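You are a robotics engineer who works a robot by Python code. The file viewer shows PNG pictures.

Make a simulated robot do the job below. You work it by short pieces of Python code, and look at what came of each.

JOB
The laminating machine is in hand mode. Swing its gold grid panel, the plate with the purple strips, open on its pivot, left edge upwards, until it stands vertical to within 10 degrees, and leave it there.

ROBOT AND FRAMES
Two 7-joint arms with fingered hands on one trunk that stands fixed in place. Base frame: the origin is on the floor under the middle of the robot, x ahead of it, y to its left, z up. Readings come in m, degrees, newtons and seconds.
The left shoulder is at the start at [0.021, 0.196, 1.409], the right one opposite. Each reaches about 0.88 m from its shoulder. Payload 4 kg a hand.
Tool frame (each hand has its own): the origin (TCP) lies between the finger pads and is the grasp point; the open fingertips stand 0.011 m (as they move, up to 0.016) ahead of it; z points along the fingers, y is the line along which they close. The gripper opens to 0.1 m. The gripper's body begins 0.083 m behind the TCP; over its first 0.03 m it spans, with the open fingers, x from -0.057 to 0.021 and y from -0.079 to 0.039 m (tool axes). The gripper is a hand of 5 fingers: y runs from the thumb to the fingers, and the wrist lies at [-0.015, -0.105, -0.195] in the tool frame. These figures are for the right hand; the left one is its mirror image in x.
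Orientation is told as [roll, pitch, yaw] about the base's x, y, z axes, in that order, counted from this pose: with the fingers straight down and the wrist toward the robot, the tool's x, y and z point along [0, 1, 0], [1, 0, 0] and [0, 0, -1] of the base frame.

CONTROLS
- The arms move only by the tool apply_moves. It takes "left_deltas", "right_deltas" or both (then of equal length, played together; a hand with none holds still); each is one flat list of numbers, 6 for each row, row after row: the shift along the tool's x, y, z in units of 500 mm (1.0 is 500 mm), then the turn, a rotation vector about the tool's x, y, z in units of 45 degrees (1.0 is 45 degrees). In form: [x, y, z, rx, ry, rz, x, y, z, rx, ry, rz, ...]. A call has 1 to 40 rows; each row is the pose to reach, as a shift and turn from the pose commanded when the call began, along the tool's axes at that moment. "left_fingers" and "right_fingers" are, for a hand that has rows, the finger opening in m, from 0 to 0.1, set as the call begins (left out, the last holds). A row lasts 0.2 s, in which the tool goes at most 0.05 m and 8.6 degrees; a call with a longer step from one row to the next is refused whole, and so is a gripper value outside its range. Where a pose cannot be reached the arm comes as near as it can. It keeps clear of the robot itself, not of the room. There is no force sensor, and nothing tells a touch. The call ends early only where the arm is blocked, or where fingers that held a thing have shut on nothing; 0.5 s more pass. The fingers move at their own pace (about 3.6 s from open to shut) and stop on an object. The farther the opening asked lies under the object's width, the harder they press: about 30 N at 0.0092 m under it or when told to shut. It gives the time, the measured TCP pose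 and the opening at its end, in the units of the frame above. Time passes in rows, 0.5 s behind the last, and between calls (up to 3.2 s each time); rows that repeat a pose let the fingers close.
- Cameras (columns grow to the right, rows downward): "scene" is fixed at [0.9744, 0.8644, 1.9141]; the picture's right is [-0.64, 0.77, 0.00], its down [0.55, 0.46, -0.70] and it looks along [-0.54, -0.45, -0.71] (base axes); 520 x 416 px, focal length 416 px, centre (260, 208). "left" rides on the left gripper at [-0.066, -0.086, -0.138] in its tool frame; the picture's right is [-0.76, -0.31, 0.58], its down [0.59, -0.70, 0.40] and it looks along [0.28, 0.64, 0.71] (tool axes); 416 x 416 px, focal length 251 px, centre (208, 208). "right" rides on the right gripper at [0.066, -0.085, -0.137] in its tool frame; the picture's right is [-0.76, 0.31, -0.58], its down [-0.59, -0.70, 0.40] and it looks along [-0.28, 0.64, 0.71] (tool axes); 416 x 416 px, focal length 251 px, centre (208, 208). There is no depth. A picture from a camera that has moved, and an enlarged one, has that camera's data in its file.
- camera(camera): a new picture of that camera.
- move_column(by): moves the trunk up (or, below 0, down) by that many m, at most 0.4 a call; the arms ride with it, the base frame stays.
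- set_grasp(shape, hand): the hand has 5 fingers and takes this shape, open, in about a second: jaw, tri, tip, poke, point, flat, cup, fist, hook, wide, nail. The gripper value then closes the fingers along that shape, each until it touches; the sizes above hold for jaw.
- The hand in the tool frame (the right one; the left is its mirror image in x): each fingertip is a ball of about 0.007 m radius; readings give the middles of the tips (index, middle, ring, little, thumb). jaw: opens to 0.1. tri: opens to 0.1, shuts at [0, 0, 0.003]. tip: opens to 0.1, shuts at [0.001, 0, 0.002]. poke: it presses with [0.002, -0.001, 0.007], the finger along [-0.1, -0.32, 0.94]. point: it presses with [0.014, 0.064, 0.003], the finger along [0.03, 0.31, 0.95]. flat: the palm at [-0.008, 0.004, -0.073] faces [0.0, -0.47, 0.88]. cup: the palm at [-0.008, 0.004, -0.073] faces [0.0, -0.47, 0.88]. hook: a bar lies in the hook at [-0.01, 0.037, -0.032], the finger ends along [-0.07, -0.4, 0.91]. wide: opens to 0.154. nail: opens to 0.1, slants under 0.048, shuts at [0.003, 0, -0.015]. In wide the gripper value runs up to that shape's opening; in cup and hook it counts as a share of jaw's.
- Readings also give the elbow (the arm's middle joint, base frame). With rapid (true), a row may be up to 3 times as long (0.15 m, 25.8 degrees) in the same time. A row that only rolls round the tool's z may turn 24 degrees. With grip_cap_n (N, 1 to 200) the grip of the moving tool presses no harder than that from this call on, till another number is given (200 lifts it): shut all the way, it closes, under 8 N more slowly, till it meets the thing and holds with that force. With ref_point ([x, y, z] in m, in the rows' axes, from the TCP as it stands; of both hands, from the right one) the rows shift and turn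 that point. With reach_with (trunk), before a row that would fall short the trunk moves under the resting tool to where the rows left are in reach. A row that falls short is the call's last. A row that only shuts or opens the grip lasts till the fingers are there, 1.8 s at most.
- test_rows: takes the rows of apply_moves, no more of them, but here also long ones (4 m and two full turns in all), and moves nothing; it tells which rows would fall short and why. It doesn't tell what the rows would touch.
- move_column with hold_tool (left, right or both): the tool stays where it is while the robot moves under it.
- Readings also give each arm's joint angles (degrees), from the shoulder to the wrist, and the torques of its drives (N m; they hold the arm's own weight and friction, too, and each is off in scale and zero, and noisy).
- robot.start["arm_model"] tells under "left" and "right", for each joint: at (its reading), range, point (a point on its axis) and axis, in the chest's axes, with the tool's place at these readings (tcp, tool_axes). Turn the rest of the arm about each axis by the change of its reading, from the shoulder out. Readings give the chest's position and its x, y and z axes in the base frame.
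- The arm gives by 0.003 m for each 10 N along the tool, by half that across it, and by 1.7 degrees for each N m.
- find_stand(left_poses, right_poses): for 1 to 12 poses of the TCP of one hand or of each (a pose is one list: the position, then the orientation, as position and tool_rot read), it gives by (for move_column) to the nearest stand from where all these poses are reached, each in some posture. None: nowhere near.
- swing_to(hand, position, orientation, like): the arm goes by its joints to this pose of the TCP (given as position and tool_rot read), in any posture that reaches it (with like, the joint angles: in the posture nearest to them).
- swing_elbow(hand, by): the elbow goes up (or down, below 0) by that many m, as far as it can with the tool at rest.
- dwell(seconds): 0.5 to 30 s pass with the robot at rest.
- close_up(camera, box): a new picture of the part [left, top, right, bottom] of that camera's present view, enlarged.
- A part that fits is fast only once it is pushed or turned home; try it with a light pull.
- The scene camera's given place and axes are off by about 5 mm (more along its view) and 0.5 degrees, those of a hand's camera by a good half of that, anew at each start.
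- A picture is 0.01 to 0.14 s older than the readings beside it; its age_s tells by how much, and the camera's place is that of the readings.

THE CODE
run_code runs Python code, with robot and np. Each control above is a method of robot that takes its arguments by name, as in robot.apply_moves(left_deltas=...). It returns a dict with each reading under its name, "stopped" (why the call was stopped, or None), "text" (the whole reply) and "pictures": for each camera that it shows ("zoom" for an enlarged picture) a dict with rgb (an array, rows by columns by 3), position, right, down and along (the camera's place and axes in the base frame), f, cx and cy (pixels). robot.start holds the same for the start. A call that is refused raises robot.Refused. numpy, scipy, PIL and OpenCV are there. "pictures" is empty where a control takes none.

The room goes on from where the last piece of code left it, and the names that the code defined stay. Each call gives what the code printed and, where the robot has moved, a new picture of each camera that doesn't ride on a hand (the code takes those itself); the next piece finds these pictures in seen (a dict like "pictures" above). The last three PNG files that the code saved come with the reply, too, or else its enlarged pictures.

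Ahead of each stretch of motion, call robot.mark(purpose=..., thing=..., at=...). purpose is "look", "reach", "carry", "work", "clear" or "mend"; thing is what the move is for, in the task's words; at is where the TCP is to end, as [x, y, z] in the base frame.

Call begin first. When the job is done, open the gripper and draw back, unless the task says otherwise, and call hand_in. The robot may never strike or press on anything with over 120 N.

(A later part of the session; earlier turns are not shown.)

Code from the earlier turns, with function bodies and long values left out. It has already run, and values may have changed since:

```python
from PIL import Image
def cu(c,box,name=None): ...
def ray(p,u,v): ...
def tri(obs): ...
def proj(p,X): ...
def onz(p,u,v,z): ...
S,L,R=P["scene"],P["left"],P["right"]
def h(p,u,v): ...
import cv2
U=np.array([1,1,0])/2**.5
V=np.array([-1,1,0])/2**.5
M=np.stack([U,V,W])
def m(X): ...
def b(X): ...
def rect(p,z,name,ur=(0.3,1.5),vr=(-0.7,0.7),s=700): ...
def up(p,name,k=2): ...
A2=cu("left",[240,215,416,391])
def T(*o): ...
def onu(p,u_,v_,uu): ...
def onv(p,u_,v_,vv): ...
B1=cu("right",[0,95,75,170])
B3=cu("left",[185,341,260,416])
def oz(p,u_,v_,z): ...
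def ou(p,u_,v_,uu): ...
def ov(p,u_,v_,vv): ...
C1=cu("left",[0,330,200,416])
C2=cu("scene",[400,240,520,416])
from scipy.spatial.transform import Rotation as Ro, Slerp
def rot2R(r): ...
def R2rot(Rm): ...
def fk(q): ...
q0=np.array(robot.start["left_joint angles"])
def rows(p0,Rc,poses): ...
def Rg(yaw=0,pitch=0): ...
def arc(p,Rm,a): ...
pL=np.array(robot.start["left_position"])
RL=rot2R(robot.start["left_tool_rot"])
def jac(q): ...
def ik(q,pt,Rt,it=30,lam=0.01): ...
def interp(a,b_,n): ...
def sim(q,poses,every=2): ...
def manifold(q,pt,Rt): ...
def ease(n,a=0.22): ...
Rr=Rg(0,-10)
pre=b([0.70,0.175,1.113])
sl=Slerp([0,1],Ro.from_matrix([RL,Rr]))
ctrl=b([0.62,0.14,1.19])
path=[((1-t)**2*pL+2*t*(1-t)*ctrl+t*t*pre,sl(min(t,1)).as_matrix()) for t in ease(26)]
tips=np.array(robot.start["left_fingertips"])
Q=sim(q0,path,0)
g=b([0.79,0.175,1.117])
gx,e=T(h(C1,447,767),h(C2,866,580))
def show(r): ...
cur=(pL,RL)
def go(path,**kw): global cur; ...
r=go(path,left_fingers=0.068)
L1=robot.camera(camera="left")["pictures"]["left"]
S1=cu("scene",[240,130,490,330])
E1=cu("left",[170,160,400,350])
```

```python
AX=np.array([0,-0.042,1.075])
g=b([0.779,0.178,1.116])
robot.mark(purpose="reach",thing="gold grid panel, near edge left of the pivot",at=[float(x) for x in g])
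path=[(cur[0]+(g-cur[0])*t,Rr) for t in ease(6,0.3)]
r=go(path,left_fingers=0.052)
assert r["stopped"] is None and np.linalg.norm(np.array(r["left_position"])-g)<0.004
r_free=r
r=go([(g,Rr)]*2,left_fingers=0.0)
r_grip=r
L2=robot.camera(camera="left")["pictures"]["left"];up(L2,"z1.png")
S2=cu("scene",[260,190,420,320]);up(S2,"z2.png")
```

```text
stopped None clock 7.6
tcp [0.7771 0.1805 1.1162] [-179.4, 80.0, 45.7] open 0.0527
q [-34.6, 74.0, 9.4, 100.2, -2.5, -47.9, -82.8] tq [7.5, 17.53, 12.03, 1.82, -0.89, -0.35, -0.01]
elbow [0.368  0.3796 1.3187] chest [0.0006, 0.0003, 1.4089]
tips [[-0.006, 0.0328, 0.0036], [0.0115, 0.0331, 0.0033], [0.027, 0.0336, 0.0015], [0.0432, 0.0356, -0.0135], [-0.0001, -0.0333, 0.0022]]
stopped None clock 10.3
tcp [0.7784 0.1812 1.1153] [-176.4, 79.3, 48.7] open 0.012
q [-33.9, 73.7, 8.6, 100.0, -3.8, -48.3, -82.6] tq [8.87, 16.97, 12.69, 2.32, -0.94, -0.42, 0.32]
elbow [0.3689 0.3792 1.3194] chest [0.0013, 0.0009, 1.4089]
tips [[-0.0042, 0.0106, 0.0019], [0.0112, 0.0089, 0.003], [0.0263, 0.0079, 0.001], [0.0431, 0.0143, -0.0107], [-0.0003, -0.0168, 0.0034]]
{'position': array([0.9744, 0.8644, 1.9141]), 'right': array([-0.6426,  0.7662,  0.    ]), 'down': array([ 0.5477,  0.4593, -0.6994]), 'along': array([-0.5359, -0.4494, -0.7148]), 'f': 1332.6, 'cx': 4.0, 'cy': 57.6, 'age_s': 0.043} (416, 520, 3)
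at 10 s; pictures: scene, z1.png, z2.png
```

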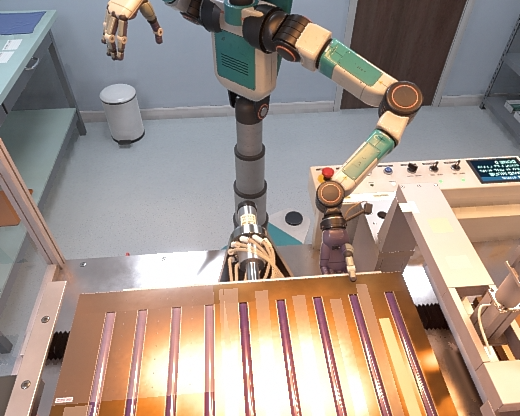

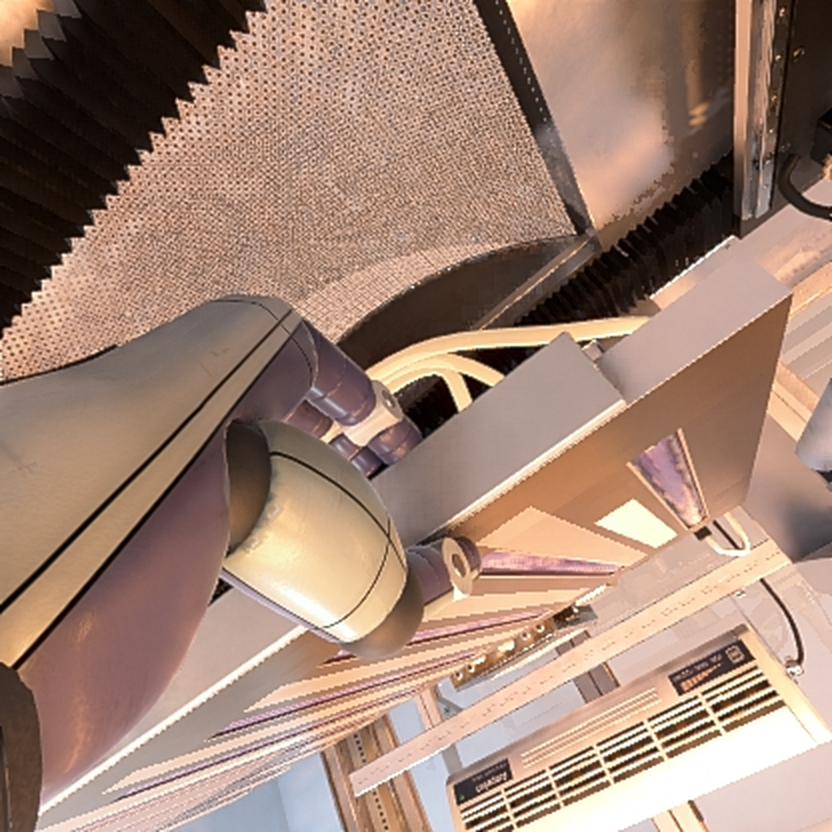

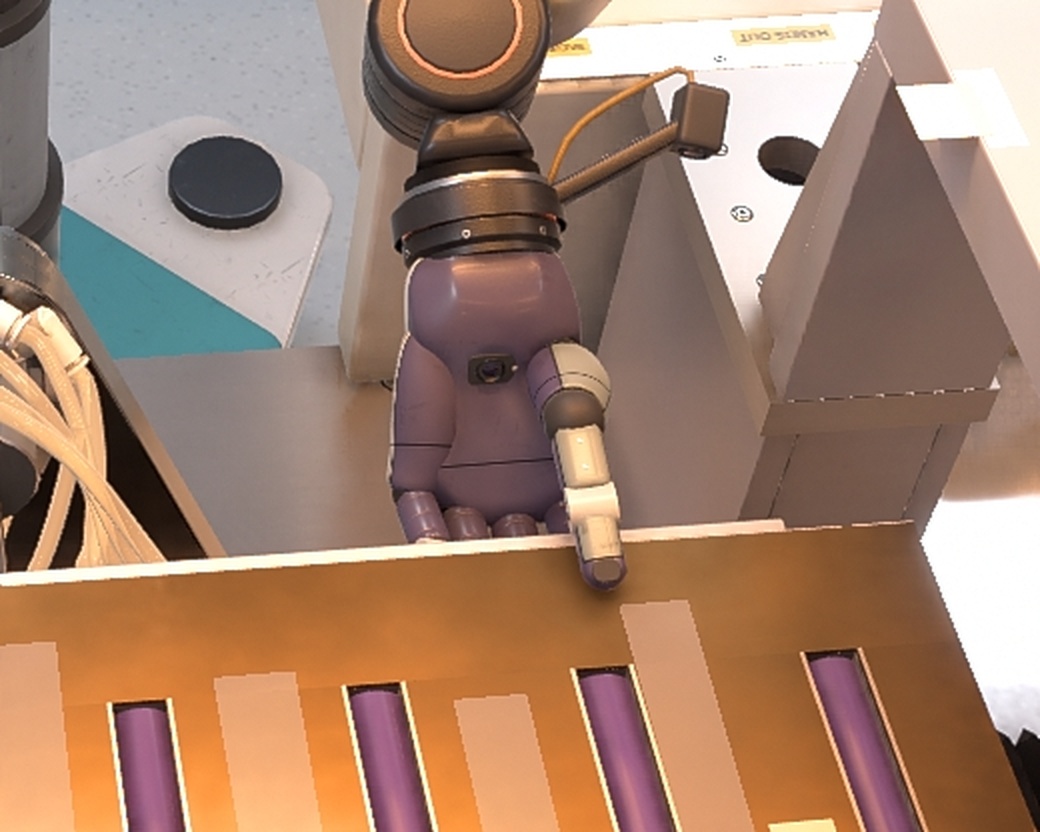

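```python
print("ion bar end",T(h(L1,379,772),h(L,257,229)))
robot.mark(purpose="work",thing="gold grid panel: swing it up on its pivot to vertical",at=[float(x) for x in arc(g,Rr,90)[0]])
r=go([arc(g,Rr,20*t) for t in ease(8,0.3)])
def lag(r):
    Rm=rot2R(r["left_tool_rot"])
    print("pos err",m(np.array(r["left_position"])-cur[0]),"rot err",m(Ro.from_matrix(Rm@cur[1].T).as_rotvec(degrees=True)))
lag(r)
def outline(p,a,name,k=2):
    im=np.array(Image.fromarray(p["rgb"]).resize((p["rgb"].shape[1]*k,p["rgb"].shape[0]*k),Image.LANCZOS))
    cs=[[0.763,0.297,1.126],[0.763,-0.426,1.126],[1.185,-0.426,1.126],[1.185,0.297,1.126]]
    X=[arc(b(c),Rr,a)[0] for c in cs]
    for i in range(4):
        for t in np.linspace(0,1,25):
            x=X[i]*(1-t)+X[(i+1)%4]*t
            if (x-p["position"])@p["along"]>0.05:
                q=proj(p,x)*k;cv2.circle(im,(int(q[0]),int(q[1])),2,(0,255,0),-1)
    Image.fromarray(im).save(name)
L3=robot.camera(camera="left")["pictures"]["left"];outline(L3,20,"z1.png")
S3=robot.camera(camera="scene")["pictures"]["scene"];outline(S3,20,"z2.png")
```

```text
ion bar end (array([ 1.6015, -0.5805,  1.1724]), [0.0002, 0.0002])
stopped None clock 12.4
tcp [0.7788 0.1533 1.189 ] [-115.1, 66.5, 107.9] open 0.0116
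q [-39.8, 86.5, 14.4, 106.8, 6.7, -65.5, -97.5] tq [20.84, 22.27, 21.68, 1.53, -4.25, 0.06, 0.24]
elbow [0.4078 0.3579 1.3834] chest [0.0025, 0.0016, 1.4092]
tips [[-0.003, 0.0143, 0.0033], [0.0121, 0.0104, 0.0035], [0.0283, 0.0111, 0.0011], [0.0431, 0.0168, -0.0109], [0.0002, -0.0144, 0.0025]]
pos err [-0.0002  0.0026  0.0002] rot err [ 1.1673 -0.4223 -0.2005]
at 12 s; pictures: scene, z1.png, z2.png
```

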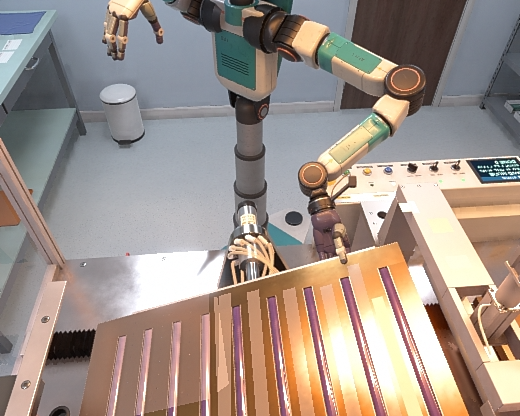

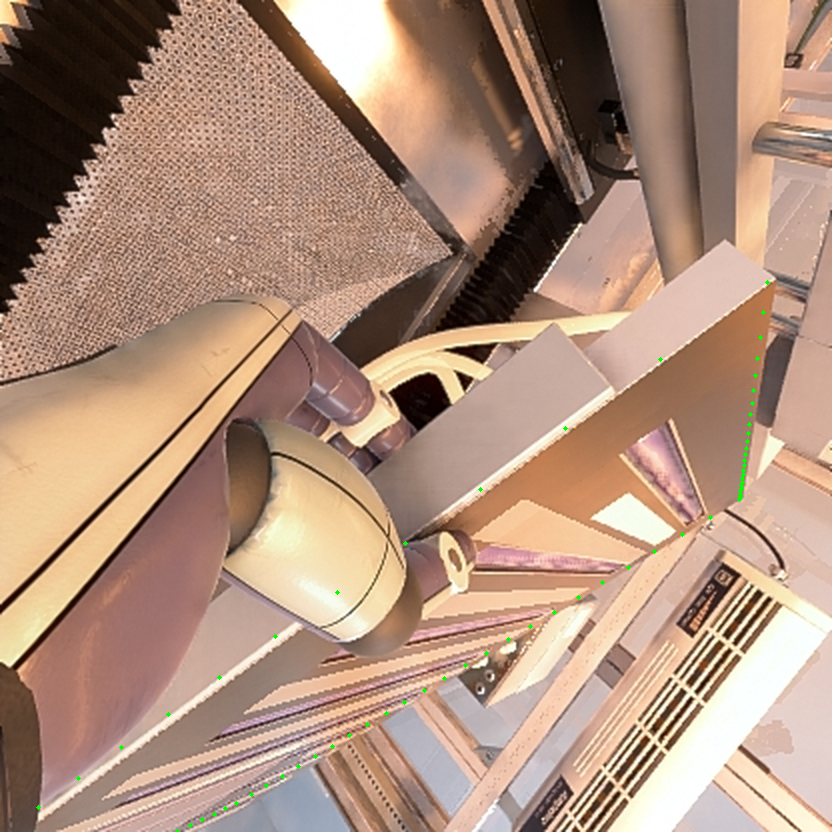

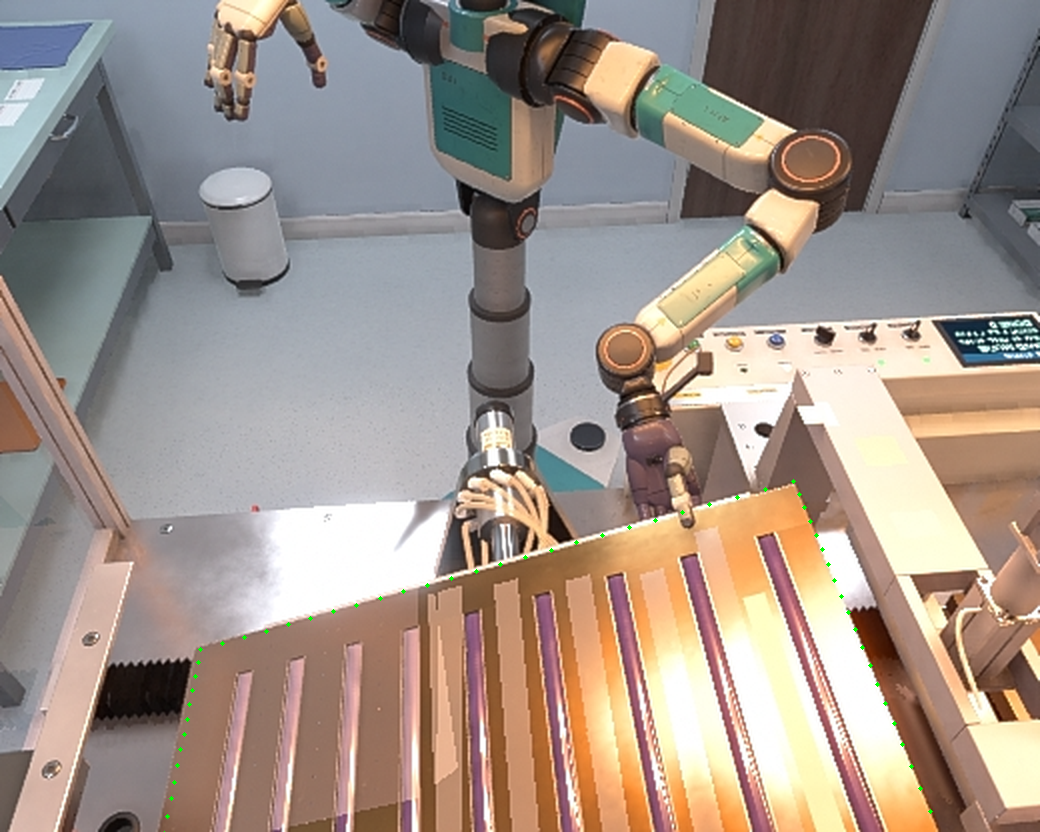

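```python
J=jac(np.array(r["left_joint angles"]))
dt=np.array(r["left_joint torques"])-np.array(r_free["left_joint torques"])
wt=np.array([1,1,1,1,3,3,5.])
f=np.linalg.lstsq(J[:3].T*wt[:,None],dt*wt,rcond=None)[0];print("rough force (u,v,z)",m(f))
path=[arc(g,Rr,20+70*t) for t in ease(20,0.18)]
gE,RE=path[-1]
t=robot.test_rows(left_deltas=rows(*cur,path+[(gE-0.05*U,RE),(gE-0.11*U+0.04*V,RE)]))["text"];print(t[:300])
assert t.startswith("every row") and np.linalg.norm(f)<55
r=go(path);lag(r)
L4=robot.camera(camera="left")["pictures"]["left"];outline(L4,90,"z1.png")
S4=robot.camera(camera="scene")["pictures"]["scene"];outline(S4,90,"z2.png")
R4=robot.camera(camera="right")["pictures"]["right"];outline(R4,90,"z3.png")
```

```text
rough force (u,v,z) [ 7.7803 -4.0829 16.5752]
every row is in reach
left fingertips at the last pose, as now bent (base frame): [[0.496, 0.457, 1.299], [0.499, 0.454, 1.284], [0.496, 0.453, 1.268], [0.483, 0.451, 1.253], [0.512, 0.432, 1.296]]
stopped None clock 16.9
tcp [ 0.7785 -0.0795  1.2971] [-89.8, -0.8, 124.4] open 0.0126
q [-64.9, 144.9, 23.7, 90.2, 37.9, -97.4, -133.0] tq [33.48, 12.87, 13.05, -3.55, -3.84, -1.07, 0.33]
elbow [0.4826 0.0619 1.5046] chest [0.0011, 0.003, 1.4088]
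tips [[-0.0054, 0.0141, 0.0029], [0.0098, 0.0126, 0.0041], [0.0272, 0.0111, 0.0012], [0.0416, 0.0173, -0.0107], [-0.0006, -0.0133, 0.0021]]
pos err [-0.0005  0.0035  0.0021] rot err [ 0.8229  0.0537 -0.5986]
at 17 s; pictures: scene, z1.png, z2.png, z3.png
```

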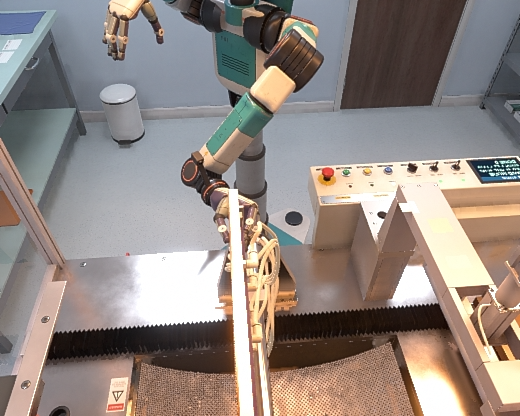

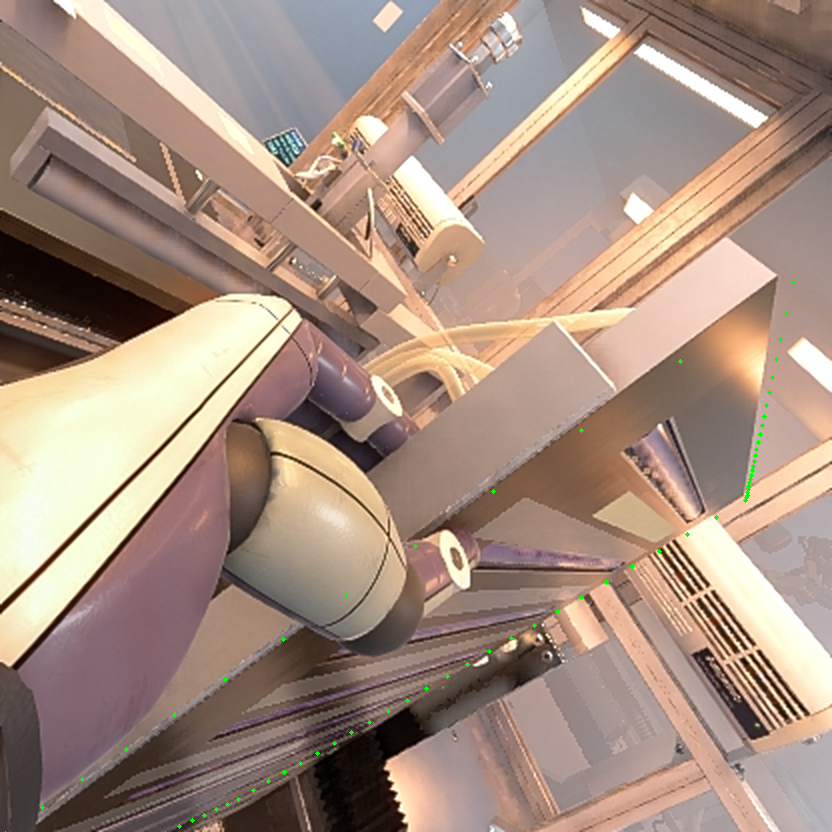

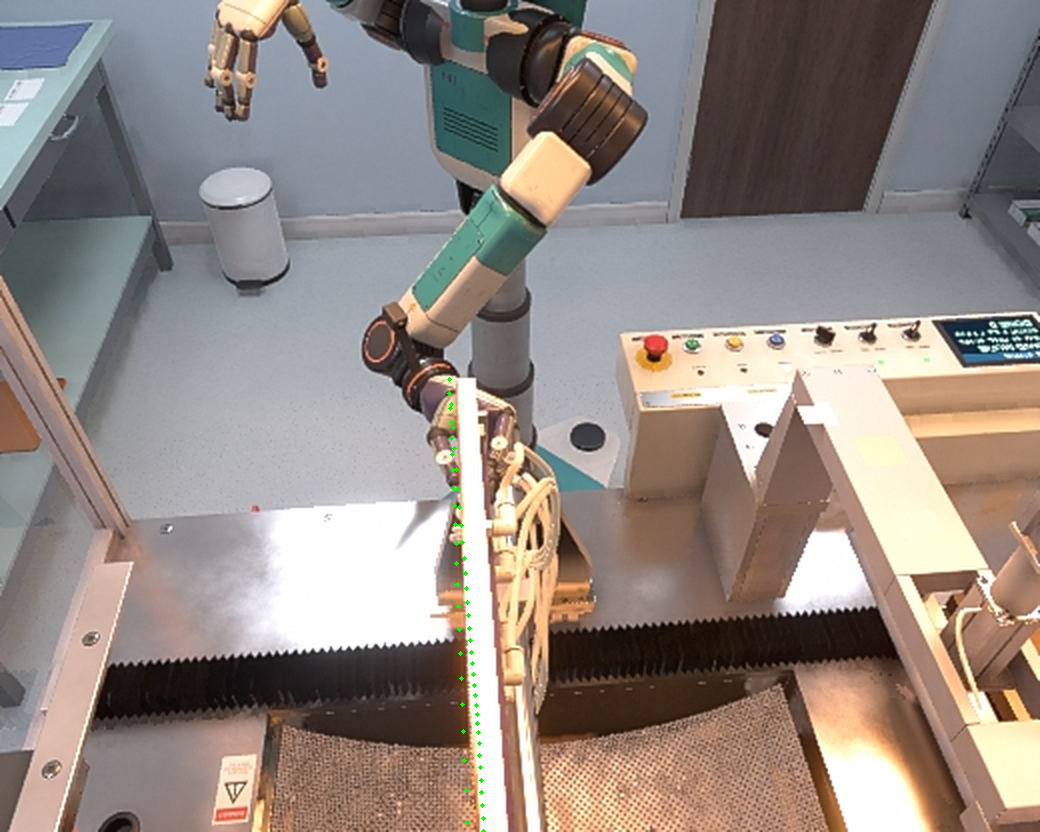

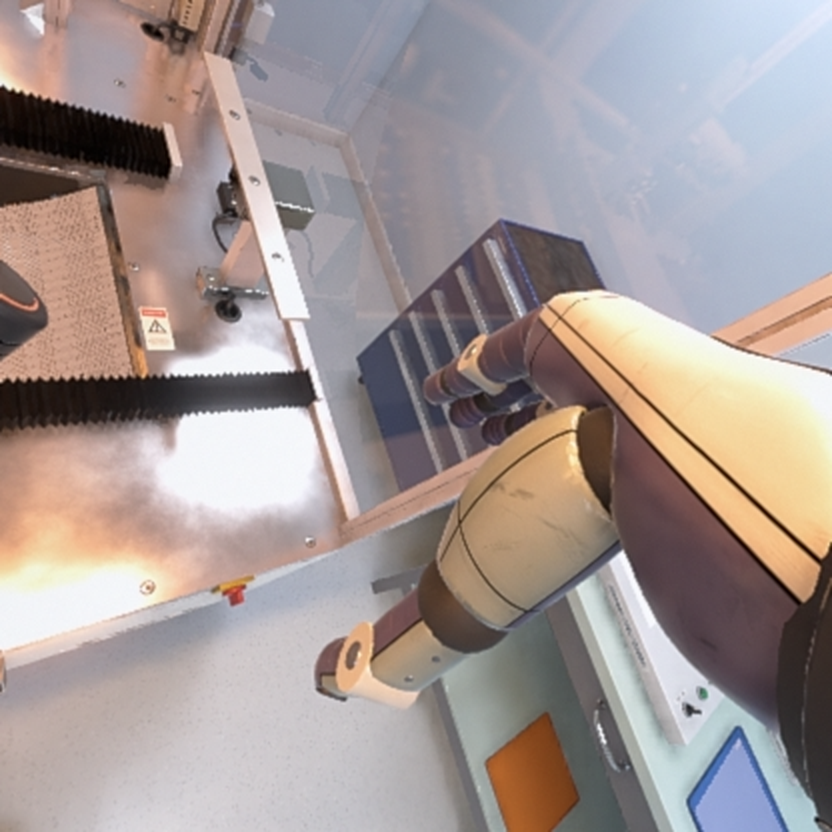

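```python
end=gE-0.14*U+0.05*V
c1=gE-0.09*U
back=[((1-t)**3*gE+3*t*(1-t)**2*(gE-0.05*U)+3*t*t*(1-t)*(gE-0.10*U)+t**3*end,RE) for t in ease(8,0.3)]
t=robot.test_rows(left_deltas=rows(*cur,back))["text"];print(t[:300]);assert t.startswith("every row")
robot.mark(purpose="clear",thing="gold grid panel",at=[float(x) for x in end])
r=go([cur],left_fingers=0.054);lag(r)
S5=robot.camera(camera="scene")["pictures"]["scene"]
d=np.abs(S5["rgb"][300:410,215:285].astype(float)-S4["rgb"][300:410,215:285]).mean();print("change in panel region",d)
if r["left_opening"]>0.044 and d<20:
    r=go(back);lag(r)
L6=robot.camera(camera="left")["pictures"]["left"];outline(L6,90,"z1.png")
S6=robot.camera(camera="scene")["pictures"]["scene"];outline(S6,90,"z2.png")
```

```text
every row is in reach
left fingertips at the last pose, as now bent (base frame): [[0.468, 0.442, 1.301], [0.47, 0.441, 1.286], [0.468, 0.438, 1.269], [0.455, 0.436, 1.254], [0.483, 0.418, 1.297]]
stopped None clock 18.9
tcp [ 0.7784 -0.0819  1.293 ] [-89.9, 0.0, 125.1] open 0.0556
q [-65.8, 145.4, 24.3, 88.9, 38.7, -97.4, -132.4] tq [26.37, 3.82, 6.22, -2.9, -0.99, -1.39, 0.01]
elbow [0.4815 0.0619 1.499 ] chest [0.002, 0.0003, 1.4082]
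tips [[-0.0047, 0.0345, 0.0048], [0.0116, 0.0335, 0.0045], [0.0273, 0.0351, 0.0004], [0.0424, 0.0361, -0.0134], [0.0007, -0.0353, 0.0028]]
pos err [-0.0006  0.0011 -0.002 ] rot err [0.0173 0.0985 0.1   ]
change in panel region 4.777272727272727
stopped None clock 21.1
tcp [ 0.6374 -0.0305  1.2954] [-89.9, 0.0, 125.1] open 0.0554
q [-56.4, 145.1, 18.3, 121.5, 46.3, -115.2, -113.8] tq [21.77, 5.27, 5.82, -1.26, -0.42, -1.72, -0.09]
elbow [0.4665 0.0771 1.5439] chest [0.0019, 0.0002, 1.4083]
tips [[-0.0047, 0.0345, 0.0048], [0.0116, 0.0335, 0.0045], [0.0273, 0.0351, 0.0004], [0.0424, 0.0361, -0.0134], [0.0007, -0.0353, 0.0028]]
pos err [-0.0016  0.0025  0.0004] rot err [0.0173 0.0985 0.1   ]
at 21 s; pictures: scene, z1.png, z2.png
```

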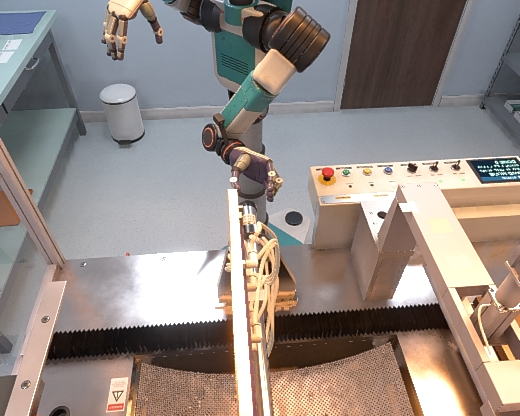

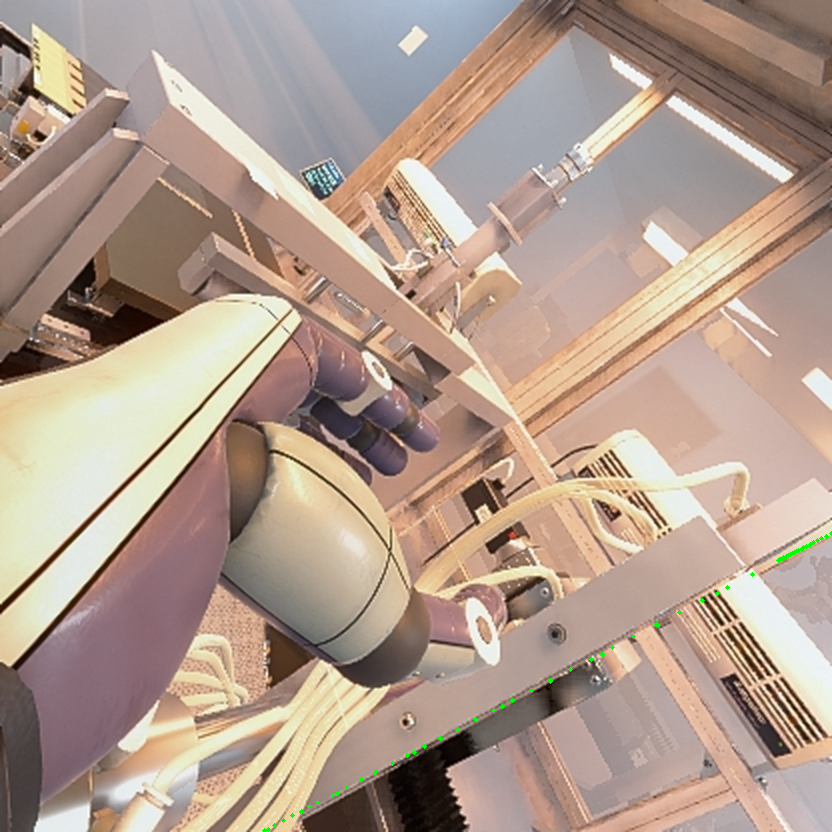

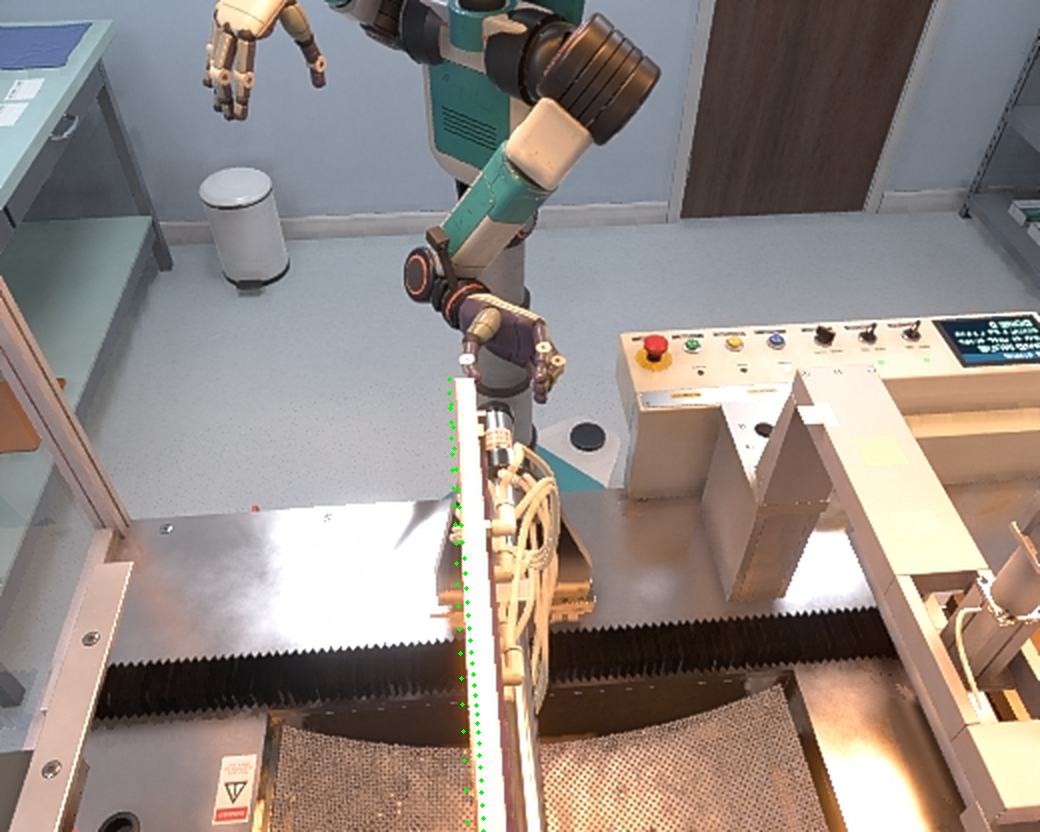

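```python
robot.dwell(seconds=2)
S7=robot.camera(camera="scene")["pictures"]["scene"]
for n,s in (("held",S4),("released",S5),("clear",S6),("later",S7)):
    print(n,s["rgb"][290,226:250,2])
a=onu(L6,556/2,633/2,0.757);c=onu(L6,407/2,720/2,0.757);print("rail screws",a,c,"angle",np.degrees(np.arctan2(a[2]-c[2],a[1]-c[1])))
best=min(np.arange(80,100,0.1),key=lambda an:np.linalg.norm(proj(S7,arc(b([0.763,0.297,1.126]),Rr,an)[0])*2-np.array([455,379])));print("angle by corner",best)
G=cu("scene",[300,140,520,316]);up(G,"z1.png")
G=cu("scene",[150,130,350,416]);up(G,"z2.png")
```

```text
held [ 92  88  86  88  83 113 252 251 254 254 255 253 254 255 255 255 254 254
 255 118  97  93 102  88]
released [ 93  89  85  81  74 153 246 251 255 254 254 255 254 255 253 255 252 245
 217  99  82  92  92  87]
clear [100  98  97  94  86 154 244 251 255 254 254 255 255 255 255 255 250 246
 218 101  86  94  89  82]
later [101  99  97  94  86 155 244 252 255 255 254 254 254 254 255 254 252 246
 218 100  85  94  90  84]
rail screws [ 0.757  -0.0756  1.2799] [ 0.757  -0.0774  1.1797] angle 88.96784804720546
angle by corner 89.09999999999948
{'position': array([0.9744, 0.8644, 1.9141]), 'right': array([-0.6426,  0.7662,  0.    ]), 'down': array([ 0.5477,  0.4593, -0.6994]), 'along': array([-0.5359, -0.4494, -0.7148]), 'f': 984.3, 'cx': -94.5, 'cy': 160.7, 'age_s': 0.026} (416, 520, 3)
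{'position': array([0.9744, 0.8644, 1.9141]), 'right': array([-0.6426,  0.7662,  0.    ]), 'down': array([ 0.5477,  0.4593, -0.6994]), 'along': array([-0.5359, -0.4494, -0.7148]), 'f': 605.7, 'cx': 274.5, 'cy': 113.5, 'age_s': 0.026} (416, 520, 3)
at 23 s; pictures: scene, z1.png, z2.png
```

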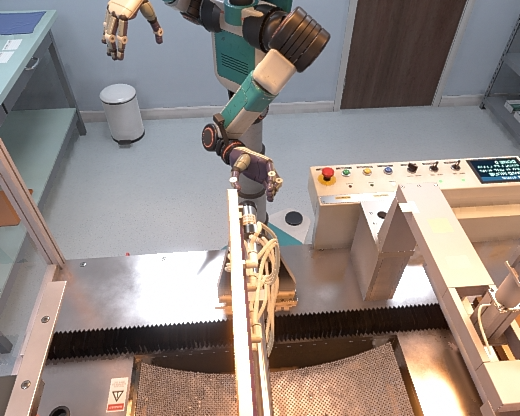

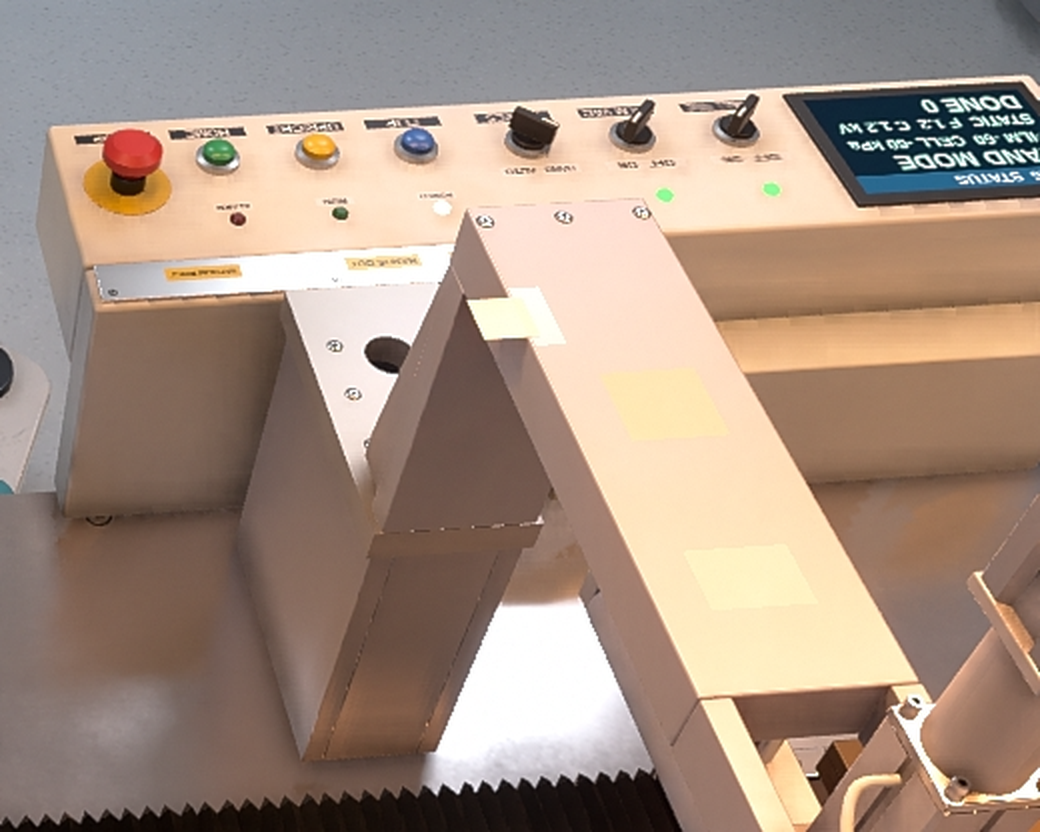

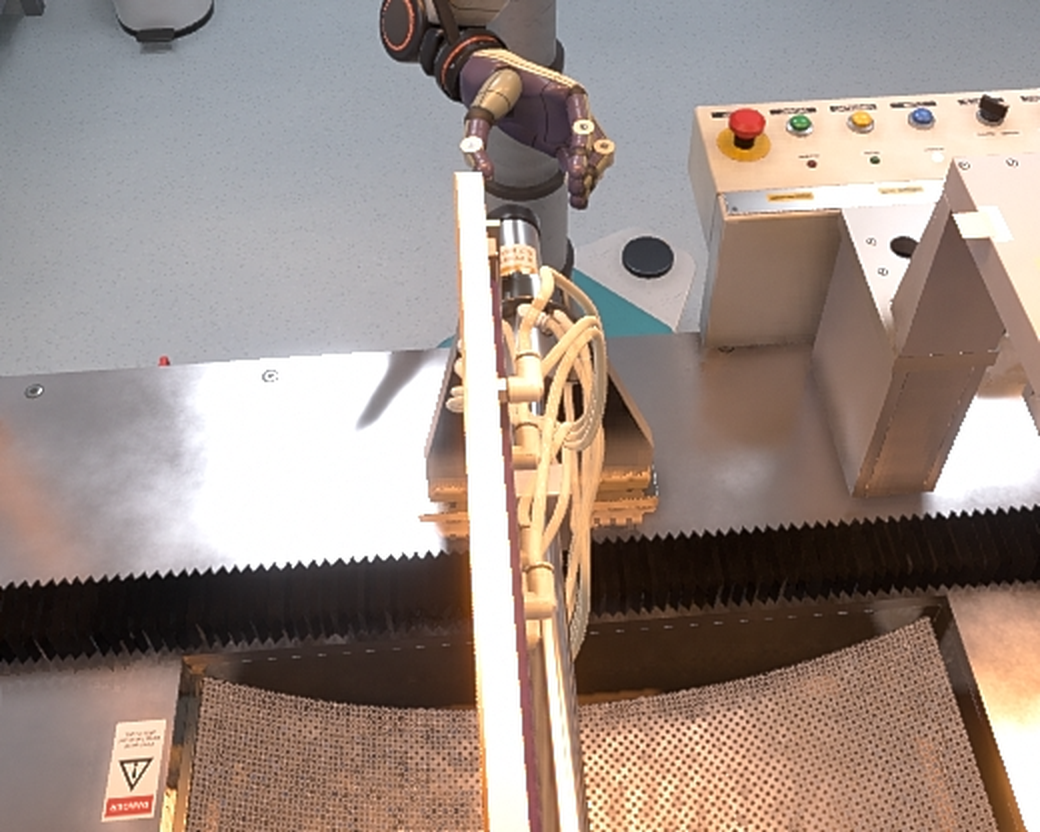

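Request:
hand_in()

```text
Handed in.
```

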